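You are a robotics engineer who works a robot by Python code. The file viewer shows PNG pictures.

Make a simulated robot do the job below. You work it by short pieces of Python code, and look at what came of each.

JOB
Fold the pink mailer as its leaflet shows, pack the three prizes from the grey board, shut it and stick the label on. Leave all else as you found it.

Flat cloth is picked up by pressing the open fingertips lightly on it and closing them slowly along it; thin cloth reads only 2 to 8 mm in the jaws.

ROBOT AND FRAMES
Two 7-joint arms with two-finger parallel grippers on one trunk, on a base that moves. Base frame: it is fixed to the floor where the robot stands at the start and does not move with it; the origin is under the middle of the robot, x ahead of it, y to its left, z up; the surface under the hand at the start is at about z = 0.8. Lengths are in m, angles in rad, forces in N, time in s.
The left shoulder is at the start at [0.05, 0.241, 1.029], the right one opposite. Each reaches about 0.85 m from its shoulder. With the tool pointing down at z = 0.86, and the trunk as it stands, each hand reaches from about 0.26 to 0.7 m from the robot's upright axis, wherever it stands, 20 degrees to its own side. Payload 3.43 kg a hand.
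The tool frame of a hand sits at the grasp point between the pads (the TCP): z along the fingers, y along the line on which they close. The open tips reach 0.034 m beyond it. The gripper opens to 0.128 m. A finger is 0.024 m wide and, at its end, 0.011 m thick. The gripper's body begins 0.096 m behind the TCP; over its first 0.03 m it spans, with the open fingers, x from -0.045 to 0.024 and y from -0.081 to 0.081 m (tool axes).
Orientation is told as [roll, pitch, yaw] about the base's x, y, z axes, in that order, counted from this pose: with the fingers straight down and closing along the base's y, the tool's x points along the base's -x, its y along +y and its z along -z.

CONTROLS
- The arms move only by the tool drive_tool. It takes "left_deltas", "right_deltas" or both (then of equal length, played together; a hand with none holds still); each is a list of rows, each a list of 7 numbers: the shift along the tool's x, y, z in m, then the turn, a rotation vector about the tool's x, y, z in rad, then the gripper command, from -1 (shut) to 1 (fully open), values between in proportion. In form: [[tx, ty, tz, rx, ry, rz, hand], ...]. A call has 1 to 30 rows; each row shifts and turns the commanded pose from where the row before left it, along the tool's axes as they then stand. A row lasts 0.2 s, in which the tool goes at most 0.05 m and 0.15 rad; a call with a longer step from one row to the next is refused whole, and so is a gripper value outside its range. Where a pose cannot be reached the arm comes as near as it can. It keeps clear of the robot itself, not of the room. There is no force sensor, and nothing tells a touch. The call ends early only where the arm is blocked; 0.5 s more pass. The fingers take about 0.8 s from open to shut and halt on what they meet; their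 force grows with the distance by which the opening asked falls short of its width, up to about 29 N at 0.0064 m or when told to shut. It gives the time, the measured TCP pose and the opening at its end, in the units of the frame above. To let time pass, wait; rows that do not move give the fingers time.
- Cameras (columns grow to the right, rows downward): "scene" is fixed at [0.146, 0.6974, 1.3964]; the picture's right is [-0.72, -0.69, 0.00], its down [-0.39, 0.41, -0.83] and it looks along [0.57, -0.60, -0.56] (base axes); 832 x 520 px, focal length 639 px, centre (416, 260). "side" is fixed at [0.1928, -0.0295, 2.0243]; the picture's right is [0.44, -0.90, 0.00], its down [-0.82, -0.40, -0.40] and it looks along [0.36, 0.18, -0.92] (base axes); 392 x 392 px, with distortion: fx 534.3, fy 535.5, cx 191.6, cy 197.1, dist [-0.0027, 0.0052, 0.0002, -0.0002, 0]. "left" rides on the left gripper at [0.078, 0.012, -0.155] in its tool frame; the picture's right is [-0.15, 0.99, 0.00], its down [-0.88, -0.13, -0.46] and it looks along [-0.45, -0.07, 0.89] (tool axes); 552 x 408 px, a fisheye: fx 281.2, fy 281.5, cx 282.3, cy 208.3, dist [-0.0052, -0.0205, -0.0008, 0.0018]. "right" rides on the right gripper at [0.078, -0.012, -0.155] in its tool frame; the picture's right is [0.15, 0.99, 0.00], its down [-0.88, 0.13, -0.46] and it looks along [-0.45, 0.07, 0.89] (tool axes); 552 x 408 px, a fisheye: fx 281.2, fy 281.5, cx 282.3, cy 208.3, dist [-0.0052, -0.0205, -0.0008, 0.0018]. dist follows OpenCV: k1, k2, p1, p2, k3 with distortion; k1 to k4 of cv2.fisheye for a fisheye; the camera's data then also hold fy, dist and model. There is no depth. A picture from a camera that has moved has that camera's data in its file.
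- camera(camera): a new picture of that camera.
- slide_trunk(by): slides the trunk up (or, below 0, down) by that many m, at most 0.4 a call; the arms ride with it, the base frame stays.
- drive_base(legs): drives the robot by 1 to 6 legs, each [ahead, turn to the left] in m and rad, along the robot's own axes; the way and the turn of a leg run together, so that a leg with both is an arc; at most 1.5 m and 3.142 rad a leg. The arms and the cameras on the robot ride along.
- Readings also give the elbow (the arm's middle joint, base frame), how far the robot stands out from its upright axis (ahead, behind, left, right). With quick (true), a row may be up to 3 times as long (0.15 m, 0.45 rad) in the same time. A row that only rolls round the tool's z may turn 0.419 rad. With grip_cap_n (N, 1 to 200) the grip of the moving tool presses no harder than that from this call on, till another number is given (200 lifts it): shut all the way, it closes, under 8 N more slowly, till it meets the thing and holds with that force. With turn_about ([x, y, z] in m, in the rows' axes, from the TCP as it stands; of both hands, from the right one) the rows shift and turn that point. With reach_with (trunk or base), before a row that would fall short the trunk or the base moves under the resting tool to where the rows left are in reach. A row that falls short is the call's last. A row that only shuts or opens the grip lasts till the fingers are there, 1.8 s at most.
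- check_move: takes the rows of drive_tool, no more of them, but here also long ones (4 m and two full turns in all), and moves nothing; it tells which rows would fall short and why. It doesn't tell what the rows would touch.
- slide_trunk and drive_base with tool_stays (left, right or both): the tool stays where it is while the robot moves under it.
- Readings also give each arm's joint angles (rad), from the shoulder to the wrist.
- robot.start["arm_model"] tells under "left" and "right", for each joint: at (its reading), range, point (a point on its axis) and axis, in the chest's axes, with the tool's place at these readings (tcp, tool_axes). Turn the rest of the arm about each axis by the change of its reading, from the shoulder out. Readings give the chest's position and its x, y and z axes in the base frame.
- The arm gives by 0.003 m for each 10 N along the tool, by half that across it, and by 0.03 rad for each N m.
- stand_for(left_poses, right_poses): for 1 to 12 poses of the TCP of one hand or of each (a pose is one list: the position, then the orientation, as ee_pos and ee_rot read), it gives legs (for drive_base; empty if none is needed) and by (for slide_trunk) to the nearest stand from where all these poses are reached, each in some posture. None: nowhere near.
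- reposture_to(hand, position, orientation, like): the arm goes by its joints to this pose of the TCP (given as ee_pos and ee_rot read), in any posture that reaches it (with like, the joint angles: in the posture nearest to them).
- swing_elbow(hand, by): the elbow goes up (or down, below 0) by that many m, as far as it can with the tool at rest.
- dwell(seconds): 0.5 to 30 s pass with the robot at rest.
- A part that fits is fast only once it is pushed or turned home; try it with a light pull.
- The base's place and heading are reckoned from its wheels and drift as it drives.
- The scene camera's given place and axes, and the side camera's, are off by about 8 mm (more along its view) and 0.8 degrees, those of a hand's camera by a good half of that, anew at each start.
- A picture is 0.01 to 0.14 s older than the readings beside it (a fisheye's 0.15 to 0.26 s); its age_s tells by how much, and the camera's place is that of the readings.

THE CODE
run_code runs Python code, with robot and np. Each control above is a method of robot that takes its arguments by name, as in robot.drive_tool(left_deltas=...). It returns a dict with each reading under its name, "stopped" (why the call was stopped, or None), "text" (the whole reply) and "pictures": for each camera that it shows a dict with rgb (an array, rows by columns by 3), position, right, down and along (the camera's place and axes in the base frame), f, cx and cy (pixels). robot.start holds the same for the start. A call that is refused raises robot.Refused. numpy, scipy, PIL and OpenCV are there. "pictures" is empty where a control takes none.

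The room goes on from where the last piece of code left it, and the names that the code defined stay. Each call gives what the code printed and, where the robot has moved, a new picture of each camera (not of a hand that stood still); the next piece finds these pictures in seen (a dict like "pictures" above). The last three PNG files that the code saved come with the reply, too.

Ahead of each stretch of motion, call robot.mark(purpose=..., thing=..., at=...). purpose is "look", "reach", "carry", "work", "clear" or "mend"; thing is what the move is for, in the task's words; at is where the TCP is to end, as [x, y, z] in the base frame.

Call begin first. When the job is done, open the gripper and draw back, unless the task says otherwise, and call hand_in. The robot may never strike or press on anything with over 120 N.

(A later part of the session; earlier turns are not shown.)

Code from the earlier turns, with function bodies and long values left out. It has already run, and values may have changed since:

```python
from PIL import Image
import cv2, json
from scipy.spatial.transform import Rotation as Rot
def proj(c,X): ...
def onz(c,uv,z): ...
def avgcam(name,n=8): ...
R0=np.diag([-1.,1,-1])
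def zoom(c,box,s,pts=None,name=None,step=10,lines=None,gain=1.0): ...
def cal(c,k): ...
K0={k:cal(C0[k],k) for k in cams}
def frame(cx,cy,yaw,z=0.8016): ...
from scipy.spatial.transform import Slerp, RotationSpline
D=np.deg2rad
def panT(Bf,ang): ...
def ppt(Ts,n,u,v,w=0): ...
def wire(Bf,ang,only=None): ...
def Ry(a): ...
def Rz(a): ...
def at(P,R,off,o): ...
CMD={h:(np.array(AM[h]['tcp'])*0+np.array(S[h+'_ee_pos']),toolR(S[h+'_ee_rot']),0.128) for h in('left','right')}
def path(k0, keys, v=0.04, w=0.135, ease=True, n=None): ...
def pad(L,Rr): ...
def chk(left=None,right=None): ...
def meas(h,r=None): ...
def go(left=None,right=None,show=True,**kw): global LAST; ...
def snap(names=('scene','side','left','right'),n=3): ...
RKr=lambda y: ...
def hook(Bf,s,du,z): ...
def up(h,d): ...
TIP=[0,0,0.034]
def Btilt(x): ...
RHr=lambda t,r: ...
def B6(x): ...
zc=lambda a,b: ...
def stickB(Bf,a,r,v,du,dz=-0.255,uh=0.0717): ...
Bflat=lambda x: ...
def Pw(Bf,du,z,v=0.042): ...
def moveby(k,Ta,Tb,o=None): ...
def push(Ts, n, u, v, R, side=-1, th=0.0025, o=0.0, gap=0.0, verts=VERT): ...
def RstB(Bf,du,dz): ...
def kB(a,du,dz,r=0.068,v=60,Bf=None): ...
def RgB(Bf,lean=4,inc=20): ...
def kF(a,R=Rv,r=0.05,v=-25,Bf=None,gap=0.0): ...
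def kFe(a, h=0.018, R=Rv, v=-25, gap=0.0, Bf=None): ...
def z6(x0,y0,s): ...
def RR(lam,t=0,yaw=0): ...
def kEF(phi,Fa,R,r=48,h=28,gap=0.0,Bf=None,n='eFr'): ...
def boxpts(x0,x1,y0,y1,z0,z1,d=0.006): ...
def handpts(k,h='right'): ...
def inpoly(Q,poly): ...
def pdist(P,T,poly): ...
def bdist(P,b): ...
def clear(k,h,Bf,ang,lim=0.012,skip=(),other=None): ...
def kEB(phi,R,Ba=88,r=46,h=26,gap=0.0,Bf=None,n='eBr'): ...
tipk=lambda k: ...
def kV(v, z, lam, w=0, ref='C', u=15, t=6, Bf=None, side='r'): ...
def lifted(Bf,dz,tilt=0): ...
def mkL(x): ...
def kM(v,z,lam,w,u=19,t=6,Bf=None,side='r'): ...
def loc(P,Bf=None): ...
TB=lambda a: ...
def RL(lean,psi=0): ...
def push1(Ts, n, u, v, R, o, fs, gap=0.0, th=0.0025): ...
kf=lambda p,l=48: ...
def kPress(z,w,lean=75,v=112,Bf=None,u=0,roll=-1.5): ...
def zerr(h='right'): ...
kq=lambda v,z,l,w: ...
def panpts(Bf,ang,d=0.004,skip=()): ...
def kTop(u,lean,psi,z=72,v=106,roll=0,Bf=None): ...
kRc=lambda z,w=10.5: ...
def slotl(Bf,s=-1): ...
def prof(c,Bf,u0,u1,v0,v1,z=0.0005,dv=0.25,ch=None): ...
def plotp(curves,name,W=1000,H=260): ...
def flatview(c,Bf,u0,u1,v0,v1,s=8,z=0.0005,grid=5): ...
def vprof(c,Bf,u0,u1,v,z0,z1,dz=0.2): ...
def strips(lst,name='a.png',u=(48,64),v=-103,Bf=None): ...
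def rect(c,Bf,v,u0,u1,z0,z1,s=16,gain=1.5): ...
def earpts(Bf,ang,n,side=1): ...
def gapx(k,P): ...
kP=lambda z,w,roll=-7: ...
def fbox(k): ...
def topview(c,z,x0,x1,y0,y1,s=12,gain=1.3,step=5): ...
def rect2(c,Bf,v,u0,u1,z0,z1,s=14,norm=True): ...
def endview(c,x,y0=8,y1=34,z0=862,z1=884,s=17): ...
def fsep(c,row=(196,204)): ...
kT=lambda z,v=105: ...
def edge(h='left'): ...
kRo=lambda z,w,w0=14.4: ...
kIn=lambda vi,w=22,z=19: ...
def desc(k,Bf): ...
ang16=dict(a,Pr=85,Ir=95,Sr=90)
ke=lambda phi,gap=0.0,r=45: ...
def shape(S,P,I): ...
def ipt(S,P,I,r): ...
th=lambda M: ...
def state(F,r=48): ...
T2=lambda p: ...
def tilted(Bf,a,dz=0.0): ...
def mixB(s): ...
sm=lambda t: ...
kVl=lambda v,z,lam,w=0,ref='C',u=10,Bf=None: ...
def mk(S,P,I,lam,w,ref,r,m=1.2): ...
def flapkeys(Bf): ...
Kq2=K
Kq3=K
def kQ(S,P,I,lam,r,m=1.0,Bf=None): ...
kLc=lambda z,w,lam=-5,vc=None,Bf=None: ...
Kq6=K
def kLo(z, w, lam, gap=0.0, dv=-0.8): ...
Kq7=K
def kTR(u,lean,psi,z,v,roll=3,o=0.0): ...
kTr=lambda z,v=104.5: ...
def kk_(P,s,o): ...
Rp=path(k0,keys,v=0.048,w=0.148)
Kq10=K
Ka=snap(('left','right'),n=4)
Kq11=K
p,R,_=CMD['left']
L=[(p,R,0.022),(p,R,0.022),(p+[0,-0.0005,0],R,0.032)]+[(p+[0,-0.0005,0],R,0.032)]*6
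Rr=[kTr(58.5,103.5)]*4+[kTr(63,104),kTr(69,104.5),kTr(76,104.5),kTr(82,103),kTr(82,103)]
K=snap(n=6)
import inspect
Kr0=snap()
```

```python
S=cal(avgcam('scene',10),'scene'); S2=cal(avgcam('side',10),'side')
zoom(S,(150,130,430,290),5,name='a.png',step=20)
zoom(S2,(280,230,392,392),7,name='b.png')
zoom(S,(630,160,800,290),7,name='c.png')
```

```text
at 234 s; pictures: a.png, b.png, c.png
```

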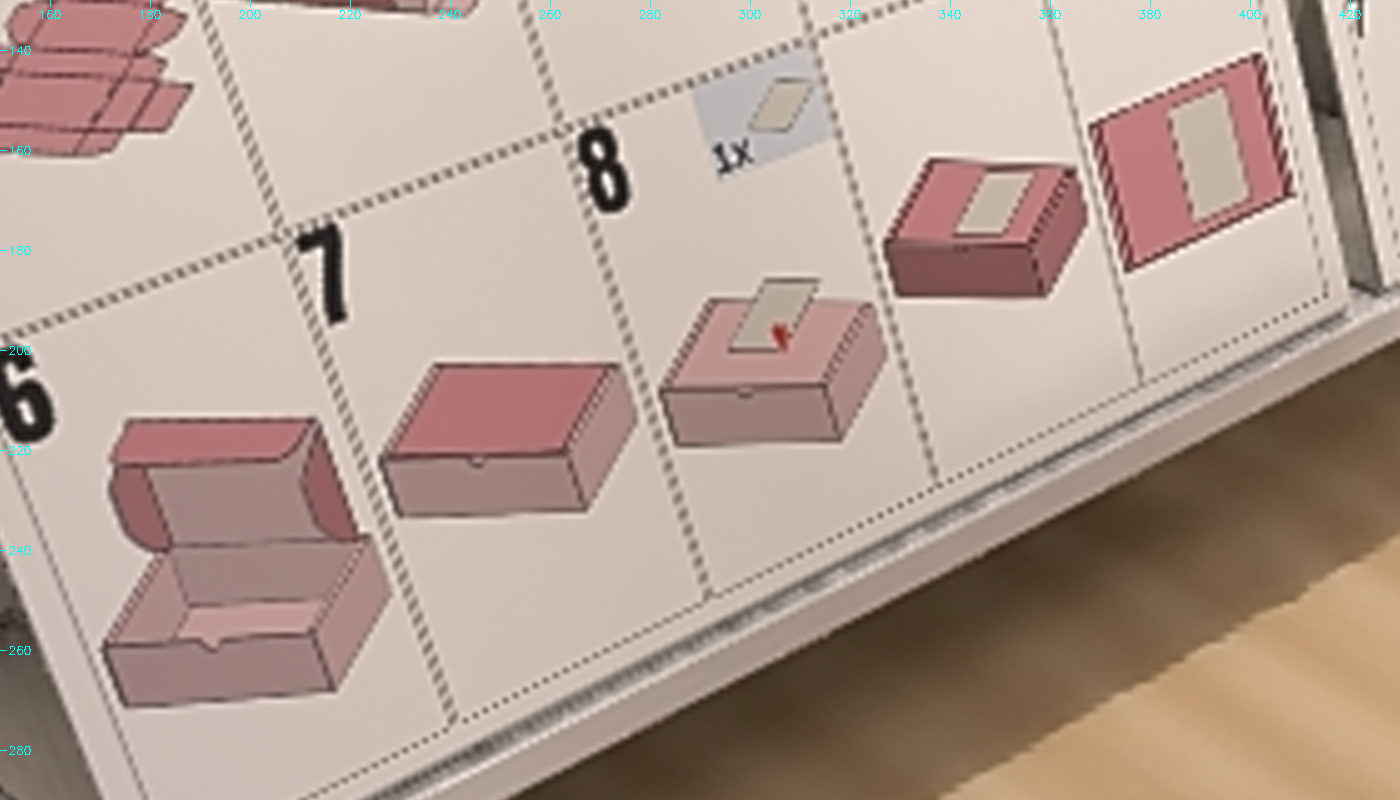

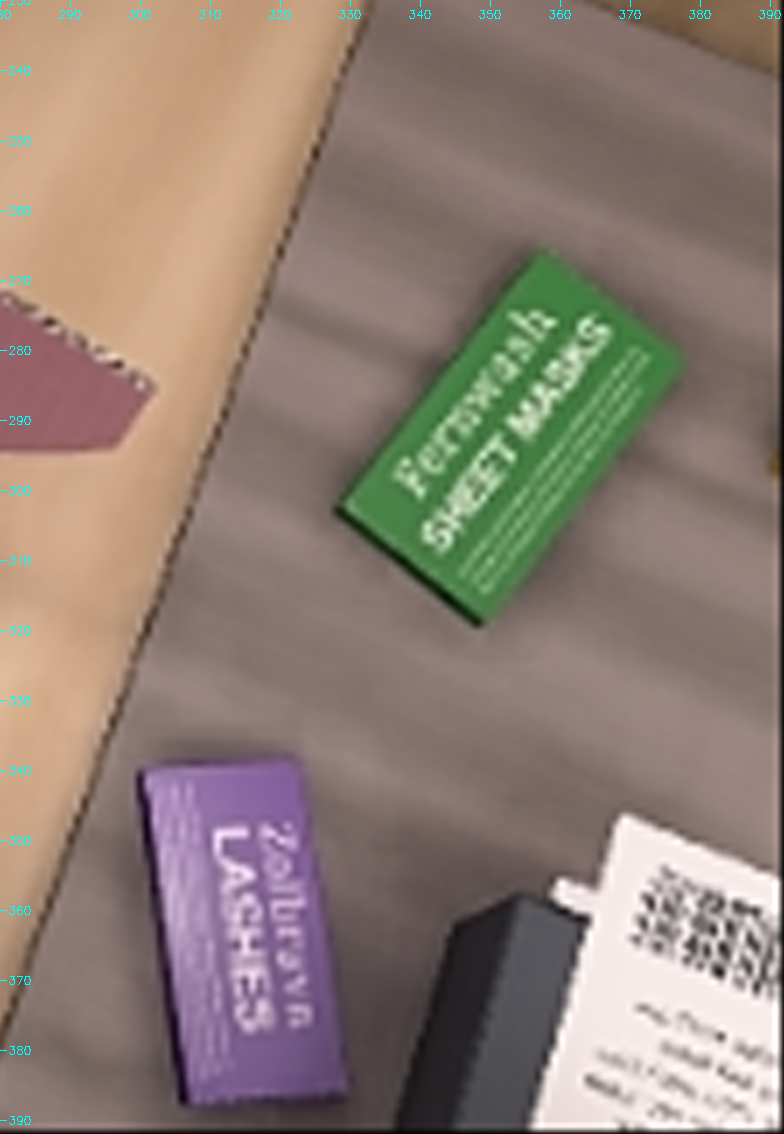

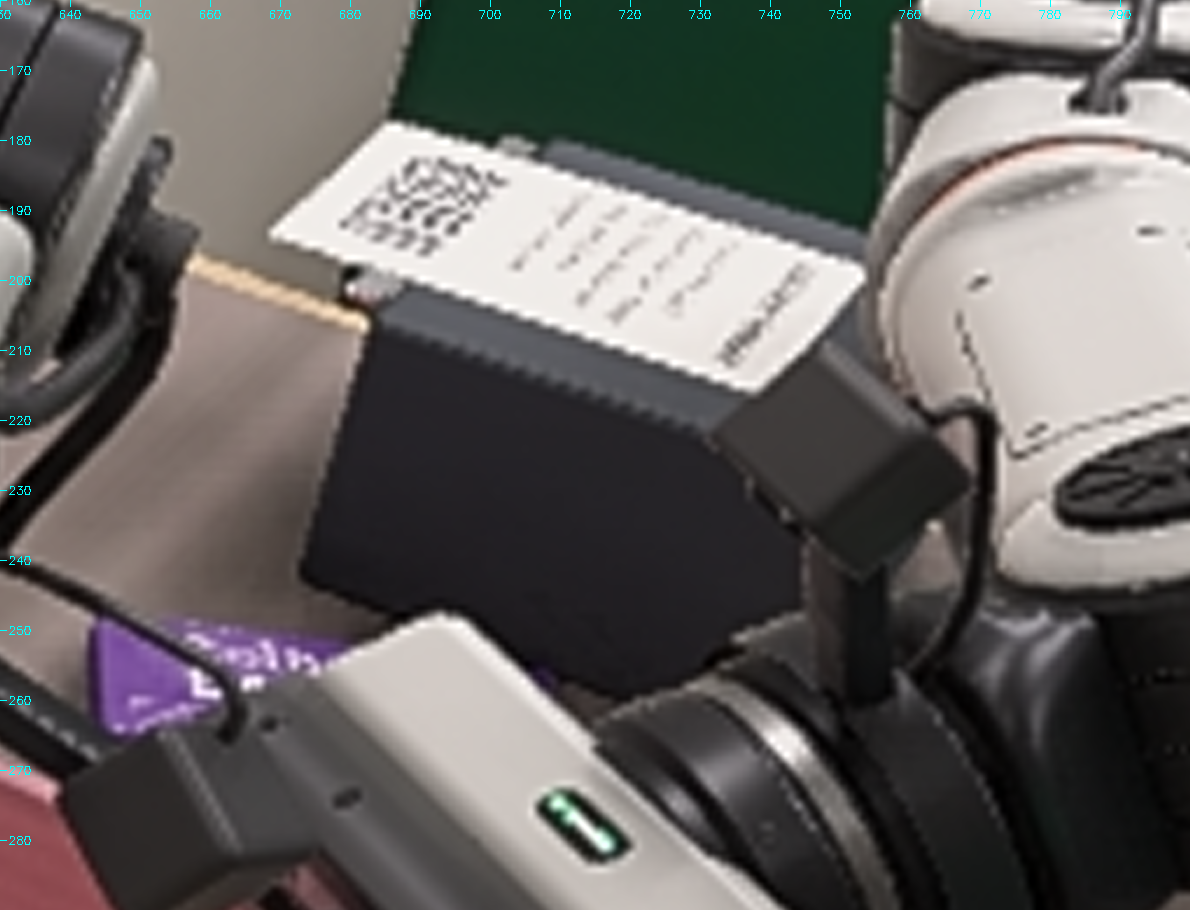

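```python
angN=dict(ang16); angN.update(Sl=90,Pl=85,Il=95,eFl=90,eBl=90)
Bm=frame(0.432,0.057,0,0.8025)
W=wire(Bm,angN,only=['base','F','B','L','T','Wl','Wr','Sr','Pr'])
zoom(S2,(145,205,315,370),7,lines=W,name='a.png')
zoom(S,(450,110,700,370),4.5,lines=W,name='b.png',step=20)
zoom(S2,(145,205,315,370),7,name='c.png')
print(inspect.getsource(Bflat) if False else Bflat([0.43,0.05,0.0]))
print(robot.start['arm_model']['right'])
```

```text
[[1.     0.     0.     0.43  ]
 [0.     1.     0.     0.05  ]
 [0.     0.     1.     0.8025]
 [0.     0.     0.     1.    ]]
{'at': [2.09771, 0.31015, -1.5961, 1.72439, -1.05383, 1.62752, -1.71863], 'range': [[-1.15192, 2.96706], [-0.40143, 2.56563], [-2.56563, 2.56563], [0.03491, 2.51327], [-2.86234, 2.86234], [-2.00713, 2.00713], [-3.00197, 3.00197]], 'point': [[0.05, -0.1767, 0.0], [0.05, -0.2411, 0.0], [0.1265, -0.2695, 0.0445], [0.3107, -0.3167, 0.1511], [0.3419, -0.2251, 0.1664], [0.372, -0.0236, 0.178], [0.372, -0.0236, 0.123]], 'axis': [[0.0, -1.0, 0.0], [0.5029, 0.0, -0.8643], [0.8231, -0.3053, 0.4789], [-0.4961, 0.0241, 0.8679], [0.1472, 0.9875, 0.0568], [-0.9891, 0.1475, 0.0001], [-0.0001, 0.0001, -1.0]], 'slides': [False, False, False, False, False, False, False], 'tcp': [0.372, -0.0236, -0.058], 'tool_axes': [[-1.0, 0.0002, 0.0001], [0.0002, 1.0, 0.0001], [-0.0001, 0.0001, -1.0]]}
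at 234 s; pictures: a.png, b.png, c.png
```

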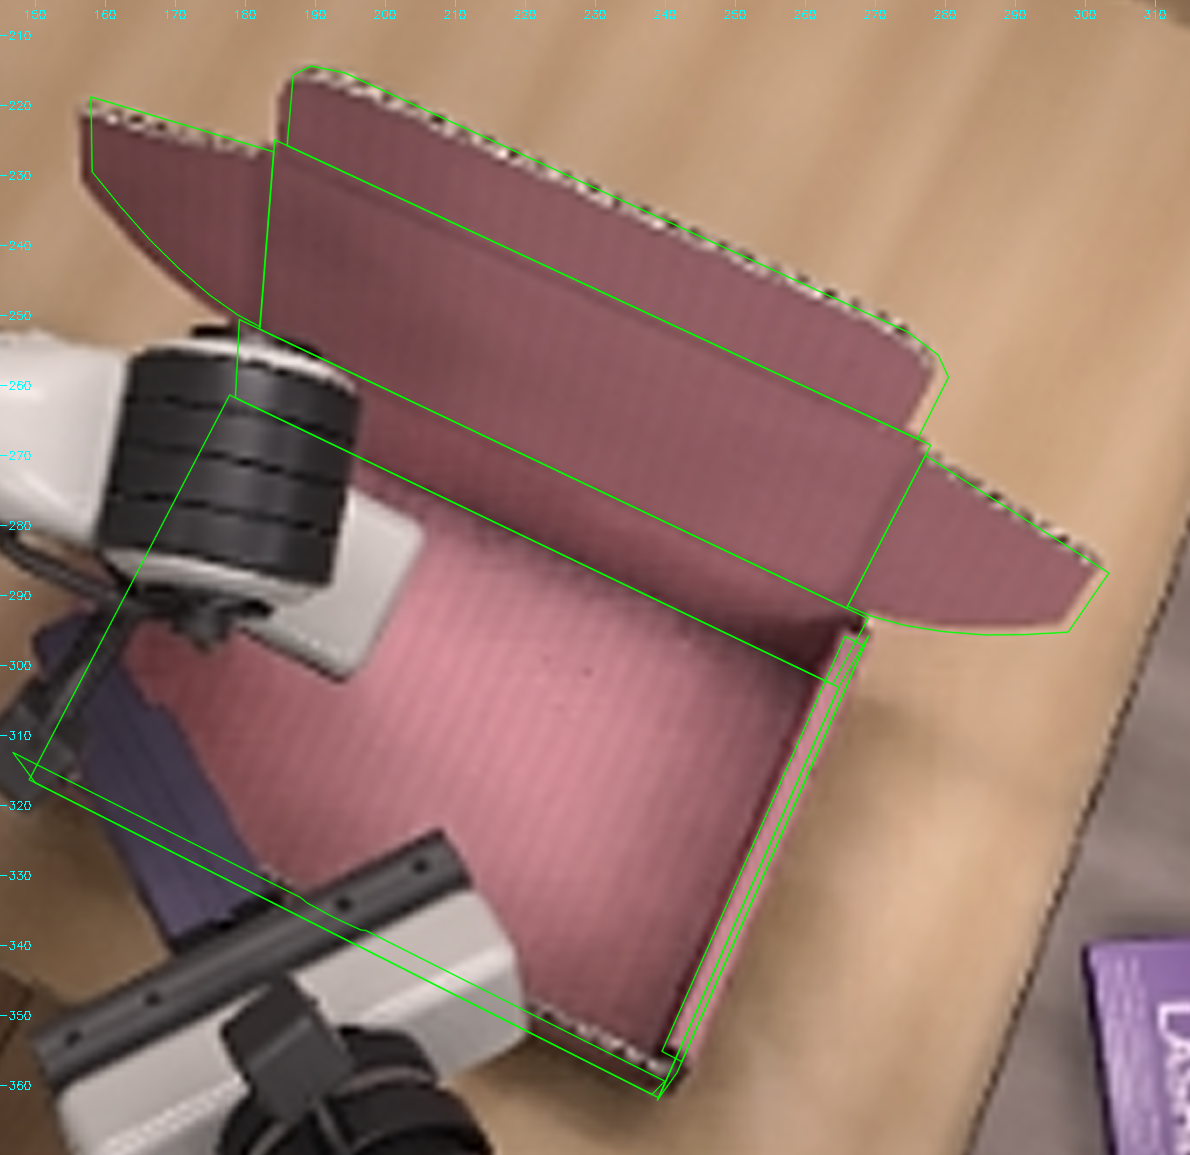

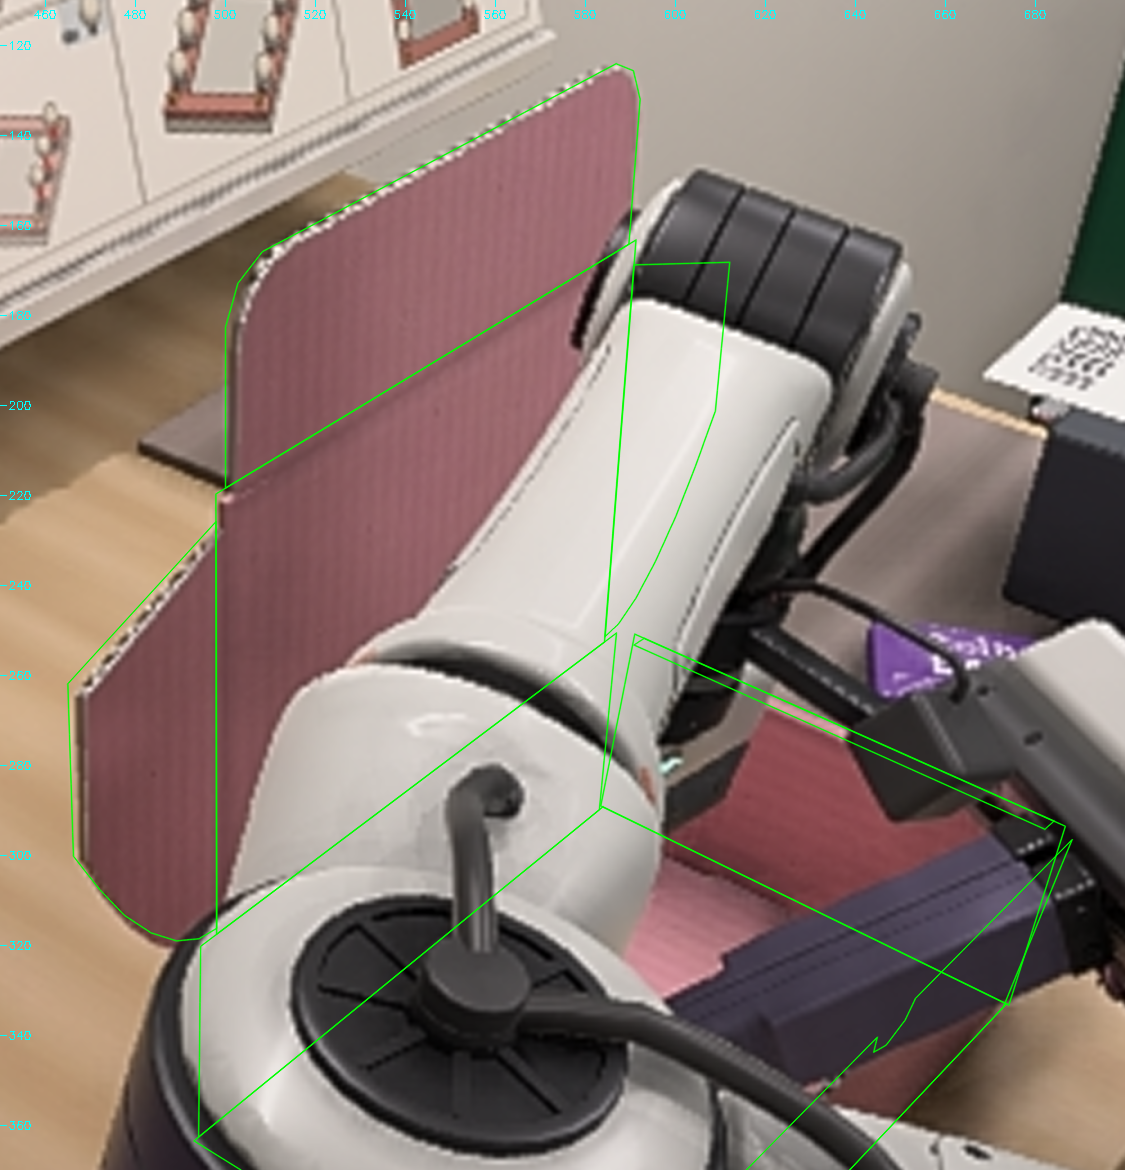

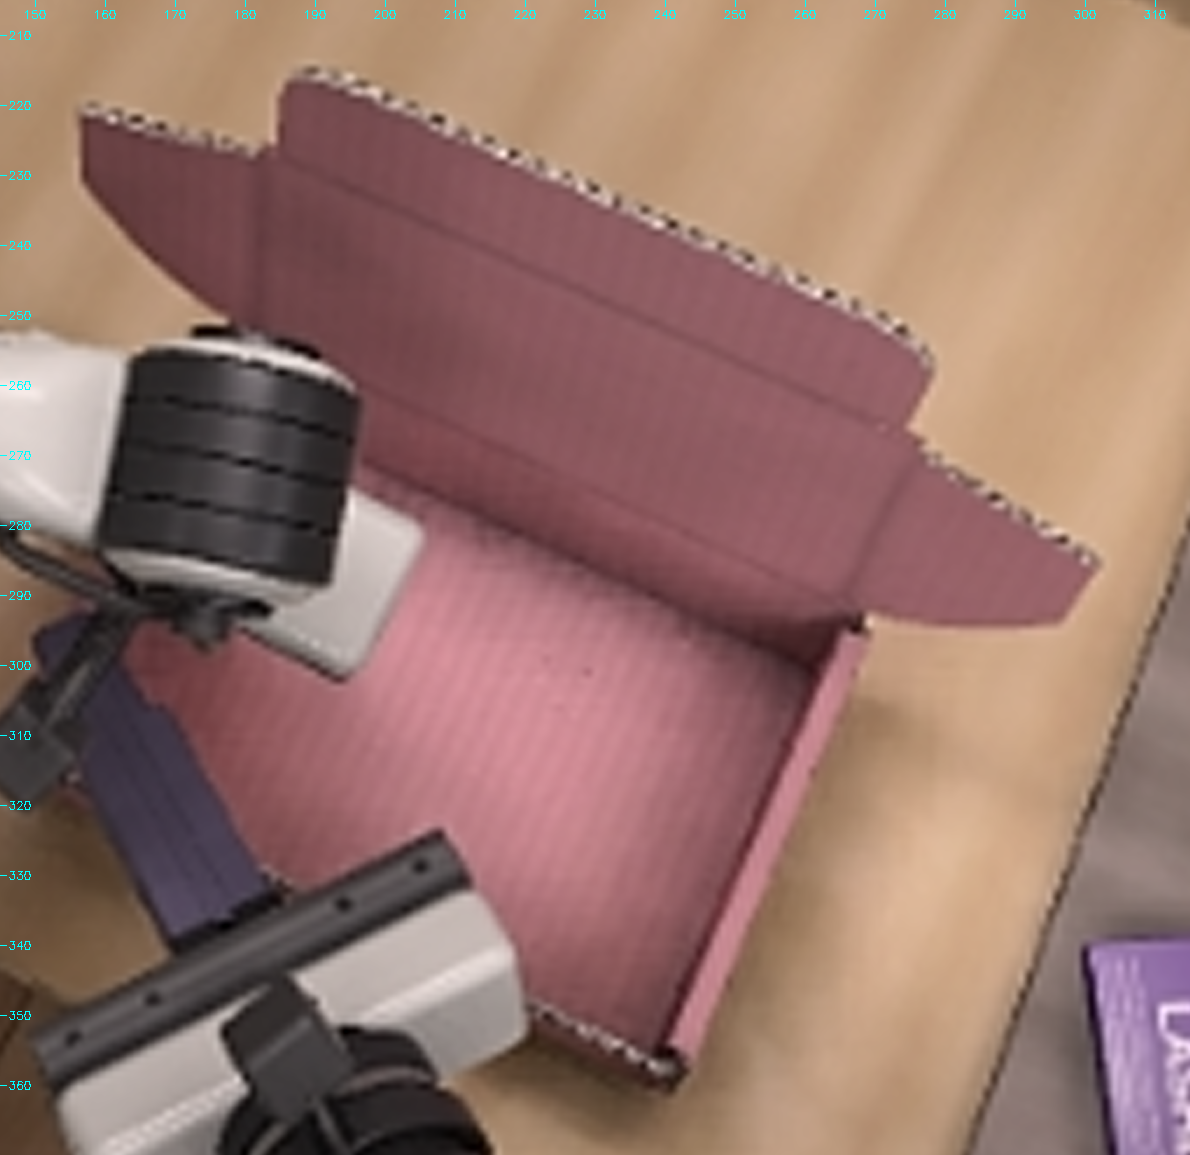

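```python
pc=[(300.5,340.3),(322.7,338.3),(329.8,386.6),(306.8,387.8)]
for z in(0.818,0.824,0.83):
    P=onz(S2,pc,z); print(z,P.round(4).tolist(),P.mean(0).round(4),[round(np.linalg.norm(P[i]-P[(i+1)%4]),4) for i in range(4)])
P=onz(S2,pc,0.822); L=[np.vstack([P,P[:1]]),np.vstack([P,P[:1]])*[1,1,0]+[0,0,0.806]]
zoom(K0['scene'],(630,230,730,290),12,lines=L,name='a.png')
ims=[]
for KK in (Kq2,Kq3,Kq6):
    c=KK['right']; q=proj(c,P.mean(0))[0]; print(q,c['position'])
    ims.append(zoom(c,(q[0]-45,q[1]-55,q[0]+45,q[1]+55),5,lines=L))
Image.fromarray(np.hstack(ims)).save('b.png')
Image.fromarray(cv2.resize(K0['scene']['rgb'][120:330,480:832],None,fx=4,fy=4,interpolation=cv2.INTER_CUBIC)).save('c.png')
```

```text
0.818 [[0.4592, -0.1567, 0.818], [0.4848, -0.1989, 0.818], [0.3973, -0.248, 0.818], [0.3734, -0.205, 0.818]] [ 0.4287 -0.2022  0.818 ] [np.float64(0.0494), np.float64(0.1003), np.float64(0.0492), np.float64(0.0984)]
0.824 [[0.4578, -0.156, 0.824], [0.4833, -0.198, 0.824], [0.3963, -0.2469, 0.824], [0.3725, -0.2041, 0.824]] [ 0.4275 -0.2013  0.824 ] [np.float64(0.0492), np.float64(0.0998), np.float64(0.0489), np.float64(0.098)]
0.83 [[0.4565, -0.1553, 0.83], [0.4818, -0.1971, 0.83], [0.3952, -0.2457, 0.83], [0.3716, -0.2032, 0.83]] [ 0.4263 -0.2003  0.83  ] [np.float64(0.0489), np.float64(0.0993), np.float64(0.0487), np.float64(0.0975)]
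[ 83.37812919 156.4669514 ] [ 0.35563149 -0.10914045  0.98807351]
[ 97.59403302 138.10378801] [ 0.35509667 -0.065289    0.9941215 ]
[ 96.32782339 138.73323101] [ 0.35450248 -0.06398485  0.99412229]
at 234 s; pictures: a.png, b.png, c.png
```

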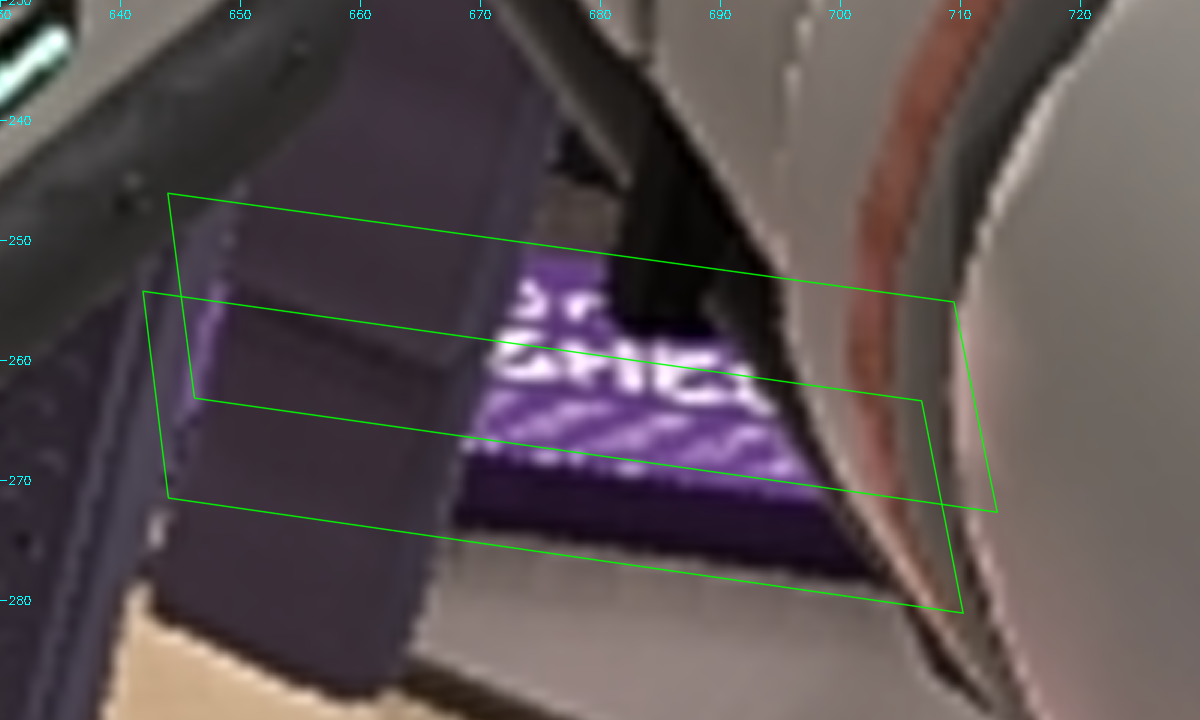

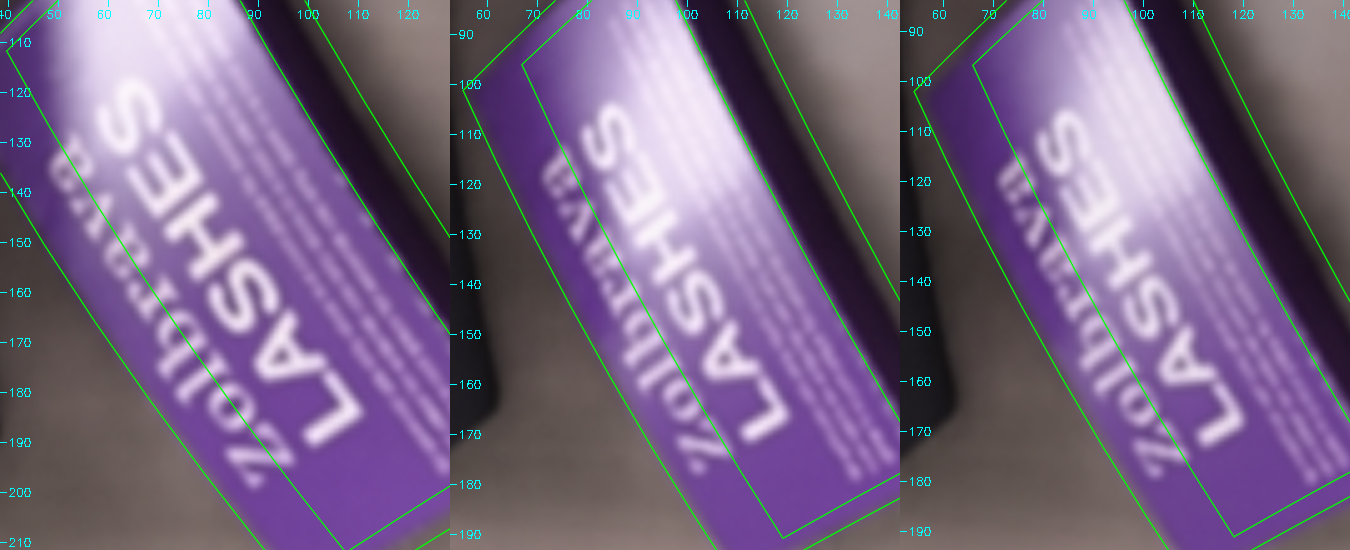

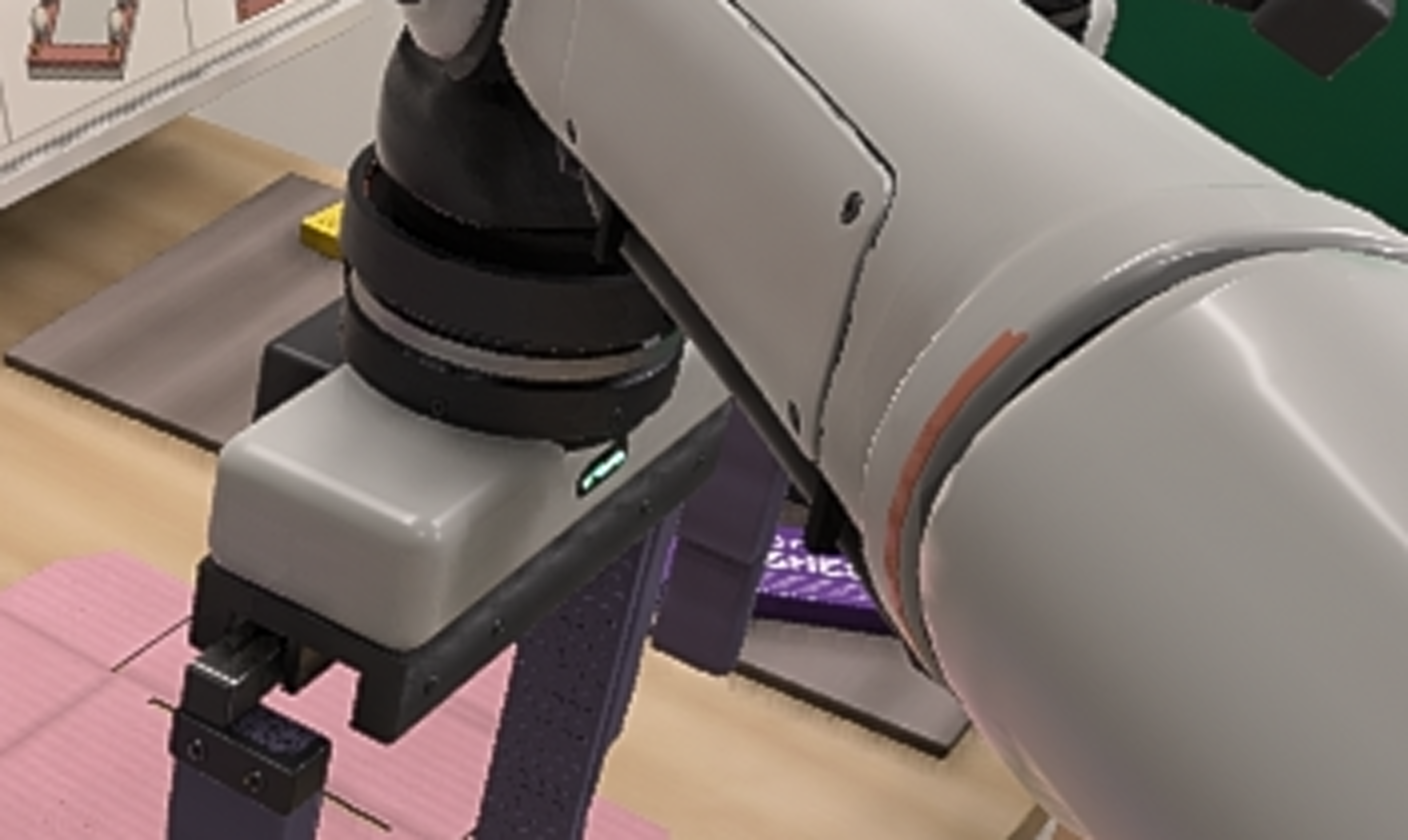

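```python
Bm=frame(0.431,0.058,0,0.8025)
def RG(yaw,t): return Rz(yaw)@Ry(-t)@R0
def kP(x,y,zlow,yaw,t,o):
    # tip centre over x,y (shifted so the contact patch is centred), lowest finger corner at zlow
    s=np.sin(D(t)); a=np.array([np.cos(D(yaw)),np.sin(D(yaw)),0])
    return at(np.array([x,y,zlow+0.012*s])+a*0.008*s,RG(yaw,t),TIP,o)
def kLid(Ts,u,v,lean,sg,o,n=-0.00125):
    # sg=+1 left hand, -1 right hand; tip centre over flat point u,v of the lid, n off its inner face
    T=Ts['L']; eu,ev,en=T[:3,0],T[:3,1],T[:3,2]; c,s=np.cos(D(lean)),np.sin(D(lean))
    z=-c*eu-s*sg*ev; x=s*eu-c*sg*ev; R=np.c_[x,np.cross(z,x),z]
    return at(ppt(Ts,'L',u,v)+en*n,R,TIP,o)
Ts=panT(Bm,angN)
print(np.round(kLid(Ts,221,62,60,1,0.03)[1],2),np.round(RL(60),2))
kpu=lambda z,o=0.075: kP(0.428,-0.2015,z,29.4,8,o)
Rr=path(CMD['right'],[Rp[16],Rp[14],Rp[12],(np.array([0.385,-0.06,0.945]),Rp[8][1],0.02),(np.array([0.41,-0.16,0.94]),Rp[2][1],0.06),kpu(0.865)],v=0.045,w=0.145)
k0=CMD['left']; ax=-k0[1][:,2]
kl1=(k0[0]+np.array([0,0,0.07])+np.array([0,-0.004,0]),k0[1],0.032)
klp=kLid(Ts,240,185,60,1,0.036)
Rm=Slerp([0,1],Rot.from_matrix([k0[1],klp[1]]))(0.5).as_matrix()
Ll=[k0]*4+path(k0,[kl1,(np.array([0.465,0.245,0.965]),Rm,0.036),klp],v=0.035,w=0.145)
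L_,R_=pad(Ll,Rr); print(len(Ll),len(Rr))
for i,(a,b) in enumerate(zip(L_,R_)): print(i,a[0].round(3),b[0].round(3),'L:',clear(a,'left',Bm,angN,0.01,skip=('eFl','eBl','eFr','eBr')),'| R:',clear(b,'right',Bm,angN,0.01,other=a,skip=('eFl','eBl','eFr','eBr')))
chk(Ll,Rr)
```

```text
[[ 0.09 -0.99 -0.05]
 [-0.5   0.   -0.87]
 [ 0.86  0.1  -0.5 ]] [[-0.   -1.    0.  ]
 [-0.5   0.   -0.87]
 [ 0.87 -0.   -0.5 ]]
21 22
0 [0.438 0.164 0.852] [0.368 0.109 0.915] L: f+/Sl:6 f+/Pl:6 f-/base:9 f-/Il:8 | R: f+/other f-:19
1 [0.438 0.164 0.852] [0.367 0.075 0.923] L: f+/Sl:6 f+/Pl:6 f-/base:9 f-/Il:8 | R: f+/other body:16
2 [0.438 0.164 0.852] [0.369 0.052 0.927] L: f+/Sl:6 f+/Pl:6 f-/base:9 f-/Il:8 | R: f+/other body:16
3 [0.438 0.164 0.852] [0.371 0.034 0.93 ] L: f+/Sl:6 f+/Pl:6 f-/base:9 f-/Il:8 | R: f+/other body:14
4 [0.438 0.161 0.877] [0.376 0.019 0.933] L: f+/Sl:9 f+/Pl:9 | R: 
5 [0.438 0.16  0.914] [0.379 0.003 0.936] L:  | R: 
6 [0.438 0.161 0.928] [ 0.381 -0.014  0.939] L:  | R: 
7 [0.44  0.169 0.938] [ 0.382 -0.031  0.942] L:  | R: 
8 [0.443 0.182 0.945] [ 0.384 -0.048  0.945] L: body/T:9 | R: 
9 [0.447 0.198 0.951] [ 0.386 -0.065  0.945] L: body/T:1 | R: 
10 [0.452 0.215 0.955] [ 0.389 -0.084  0.945] L:  | R: 
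11 [0.457 0.231 0.959] [ 0.394 -0.102  0.944] L:  | R: 
12 [0.463 0.242 0.963] [ 0.398 -0.12   0.943] L:  | R: 
13 [0.468 0.248 0.967] [ 0.403 -0.137  0.942] L:  | R: 
14 [0.475 0.254 0.971] [ 0.407 -0.152  0.941] L:  | R: 
15 [0.482 0.26  0.975] [ 0.411 -0.163  0.939] L:  | R: 
16 [0.49  0.264 0.978] [ 0.414 -0.173  0.936] L:  | R: 
17 [0.499 0.268 0.981] [ 0.417 -0.182  0.93 ] L: f-/Wl:8 | R: 
18 [0.508 0.271 0.984] [ 0.42  -0.19   0.923] L:  | R: 
19 [0.518 0.272 0.986] [ 0.422 -0.197  0.914] L:  | R: 
20 [0.522 0.272 0.987] [ 0.424 -0.202  0.904] L:  | R: 
21 [0.522 0.272 0.987] [ 0.425 -0.203  0.9  ] L:  | R: 
22 rows: every row is in reach
at 234 s; pictures: scene, side
```

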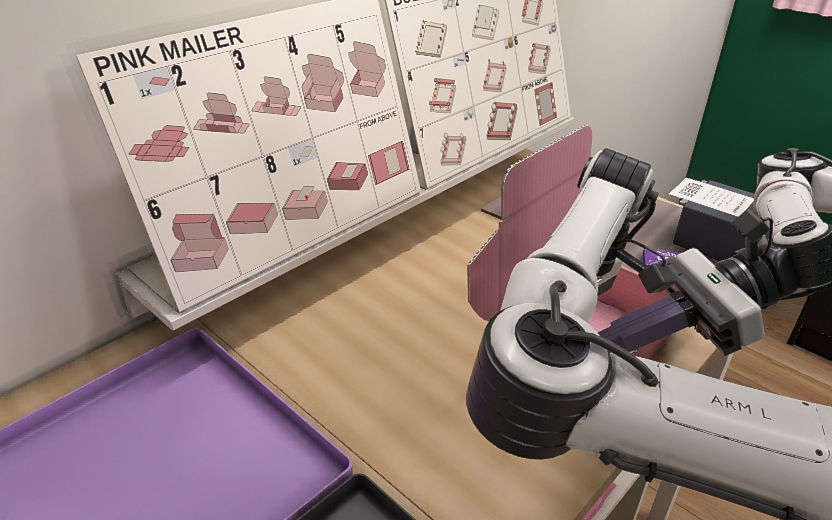

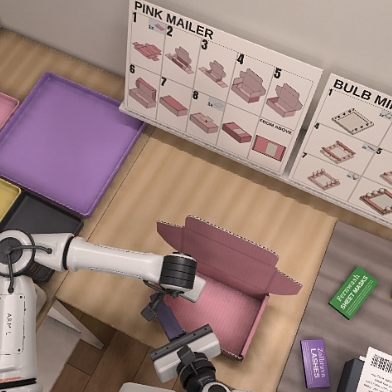

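```python
SK=('eFl','eBl','eFr','eBr')
def Rmix(Ra,Rb,s): return Slerp([0,1],Rot.from_matrix([Ra,Rb]))(s).as_matrix()
def rep(Ll,Rr,Bf,ang,lim=0.01,skip=SK):
    L_,R_=pad(Ll or [CMD['left']],Rr or [CMD['right']])
    for i,(a,b) in enumerate(zip(L_,R_)):
        g=ang[i] if isinstance(ang,list) else ang
        print(i,a[0].round(3),round(a[2]*1000),b[0].round(3),round(b[2]*1000),'L:',clear(a,'left',Bf,g,lim,skip=skip),'| R:',clear(b,'right',Bf,g,lim,other=a,skip=skip))
klp=kLid(Ts,240,188,60,1,0.036)
Ll=[k0]*4+path(k0,[kl1,(np.array([0.44,0.225,0.945]),Rmix(k0[1],klp[1],0.25),0.034),(np.array([0.475,0.285,0.975]),Rmix(k0[1],klp[1],0.68),0.036),klp],v=0.035,w=0.145)
lo=lambda k,d:(k[0]+np.array([-0.003,0,-d]),k[1],k[2])
Rr=path(CMD['right'],[lo(Rp[16],0.004),lo(Rp[14],0.005),lo(Rp[12],0.003),(np.array([0.385,-0.06,0.945]),Rp[8][1],0.02),(np.array([0.41,-0.16,0.94]),Rp[2][1],0.06),kpu(0.865)],v=0.045,w=0.145)
rep(Ll,Rr,Bm,angN,0.02)
chk(Ll,Rr)
```

```text
0 [0.438 0.164 0.852] 32 [0.366 0.109 0.913] 0 L: f+/Sl:6 f+/Pl:6 f+/Il:12 f+/table:20 f-/base:9 f-/Sl:14 f-/Pl:20 f-/Il:8 f-/table:11 | R: 
1 [0.438 0.164 0.852] 32 [0.364 0.075 0.918] 0 L: f+/Sl:6 f+/Pl:6 f+/Il:12 f+/table:20 f-/base:9 f-/Sl:14 f-/Pl:20 f-/Il:8 f-/table:11 | R: 
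2 [0.438 0.164 0.852] 32 [0.366 0.052 0.922] 0 L: f+/Sl:6 f+/Pl:6 f+/Il:12 f+/table:20 f-/base:9 f-/Sl:14 f-/Pl:20 f-/Il:8 f-/table:11 | R: 
3 [0.438 0.164 0.852] 32 [0.368 0.034 0.926] 0 L: f+/Sl:6 f+/Pl:6 f+/Il:12 f+/table:20 f-/base:9 f-/Sl:14 f-/Pl:20 f-/Il:8 f-/table:11 | R: f+/other body:19
4 [0.438 0.161 0.878] 32 [0.373 0.018 0.93 ] 0 L: f+/Sl:9 f+/Pl:9 f+/Il:15 f-/Sl:17 f-/Pl:17 f-/Il:11 | R: 
5 [0.438 0.16  0.914] 32 [0.376 0.003 0.933] 0 L: f+/Sl:17 f+/Pl:17 f-/Sl:19 f-/Pl:12 f-/Il:12 | R: 
6 [0.438 0.163 0.928] 32 [ 0.379 -0.014  0.938] 4 L:  | R: 
7 [0.439 0.182 0.935] 33 [ 0.381 -0.031  0.942] 9 L:  | R: 
8 [0.439 0.207 0.94 ] 33 [ 0.383 -0.049  0.944] 16 L: body/T:12 | R: 
9 [0.44  0.226 0.945] 34 [ 0.386 -0.066  0.945] 22 L: body/T:16 | R: 
10 [0.442 0.24  0.951] 34 [ 0.39  -0.084  0.945] 29 L:  | R: 
11 [0.447 0.253 0.957] 35 [ 0.394 -0.102  0.944] 36 L:  | R: 
12 [0.453 0.266 0.962] 35 [ 0.399 -0.12   0.943] 44 L:  | R: 
13 [0.46  0.276 0.967] 36 [ 0.403 -0.137  0.942] 51 L:  | R: 
14 [0.468 0.283 0.972] 36 [ 0.408 -0.152  0.941] 57 L:  | R: 
15 [0.476 0.285 0.975] 36 [ 0.411 -0.163  0.939] 61 L:  | R: 
16 [0.484 0.285 0.978] 36 [ 0.414 -0.173  0.936] 65 L:  | R: 
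17 [0.494 0.284 0.981] 36 [ 0.417 -0.182  0.93 ] 68 L:  | R: 
18 [0.505 0.282 0.984] 36 [ 0.42  -0.19   0.923] 71 L:  | R: 
19 [0.517 0.278 0.986] 36 [ 0.422 -0.197  0.914] 73 L:  | R: 
20 [0.522 0.275 0.987] 36 [ 0.424 -0.202  0.904] 75 L:  | R: f-/disp:19
21 [0.522 0.275 0.987] 36 [ 0.425 -0.203  0.9  ] 75 L:  | R: f-/disp:18
22 rows: every row is in reach
at 234 s; pictures: scene, side
```

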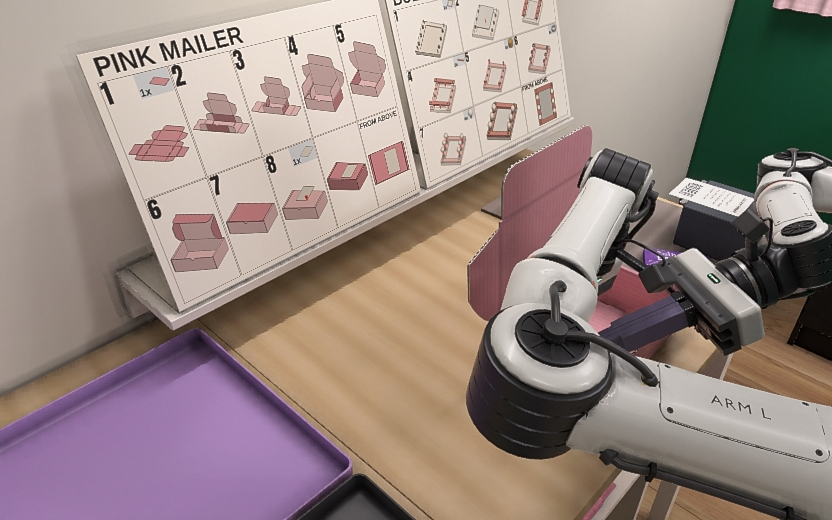

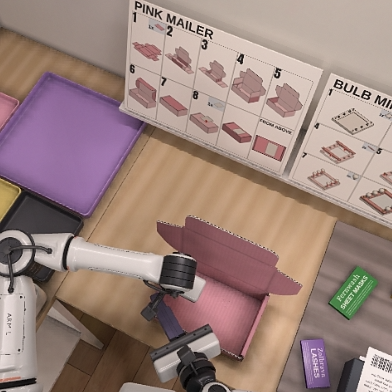

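```python
kl1=(k0[0]+np.array([-0.002,-0.004,0.07]),k0[1],0.032)
Ll=[k0]*4+path(k0,[kl1,(np.array([0.43,0.225,0.945]),Rmix(k0[1],klp[1],0.25),0.034),(np.array([0.472,0.285,0.975]),Rmix(k0[1],klp[1],0.68),0.036),klp],v=0.035,w=0.145)
robot.mark(purpose='reach',thing='purple prize on the grey board',at=kpu(0.8075)[0].round(4).tolist())
go(Ll,Rr)
Kr1=snap()
c=Kr1['right']; P=onz(S2,pc,0.821)
zoom(c,(120,20,440,330),3,lines=[np.vstack([P,P[:1]])],name='a.png',step=20)
zoom(Kr1['side'],(135,205,315,370),6,name='b.png')
```

```text
>> ["left joints allow a turn about the tool's z of: [1.745, -4.538]", "right joints allow a turn about the tool's z of: [5.585, -0.349]"]
left pos [0.5225 0.277  0.9876] err mm [0.6 1.6 0.8] rot err deg [-0.21 -0.13 -0.09] open 0.0355 q [ 1.71  0.98 -1.55  1.06 -0.52  1.63 -1.3 ]
right pos [ 0.4253 -0.2012  0.8992] err mm [ 0.5  2.1 -1.1] rot err deg [-0.07  0.    0.27] open 0.0771 q [ 1.82  0.91 -1.52  2.   -1.41  1.61 -2.56]
t 238.9 stopped None chest [0.0007, 0.0003, 1.0308] base [-0.0007, -0.0022, -0.001]
at 239 s; pictures: scene, right, left, side, a.png, b.png
```

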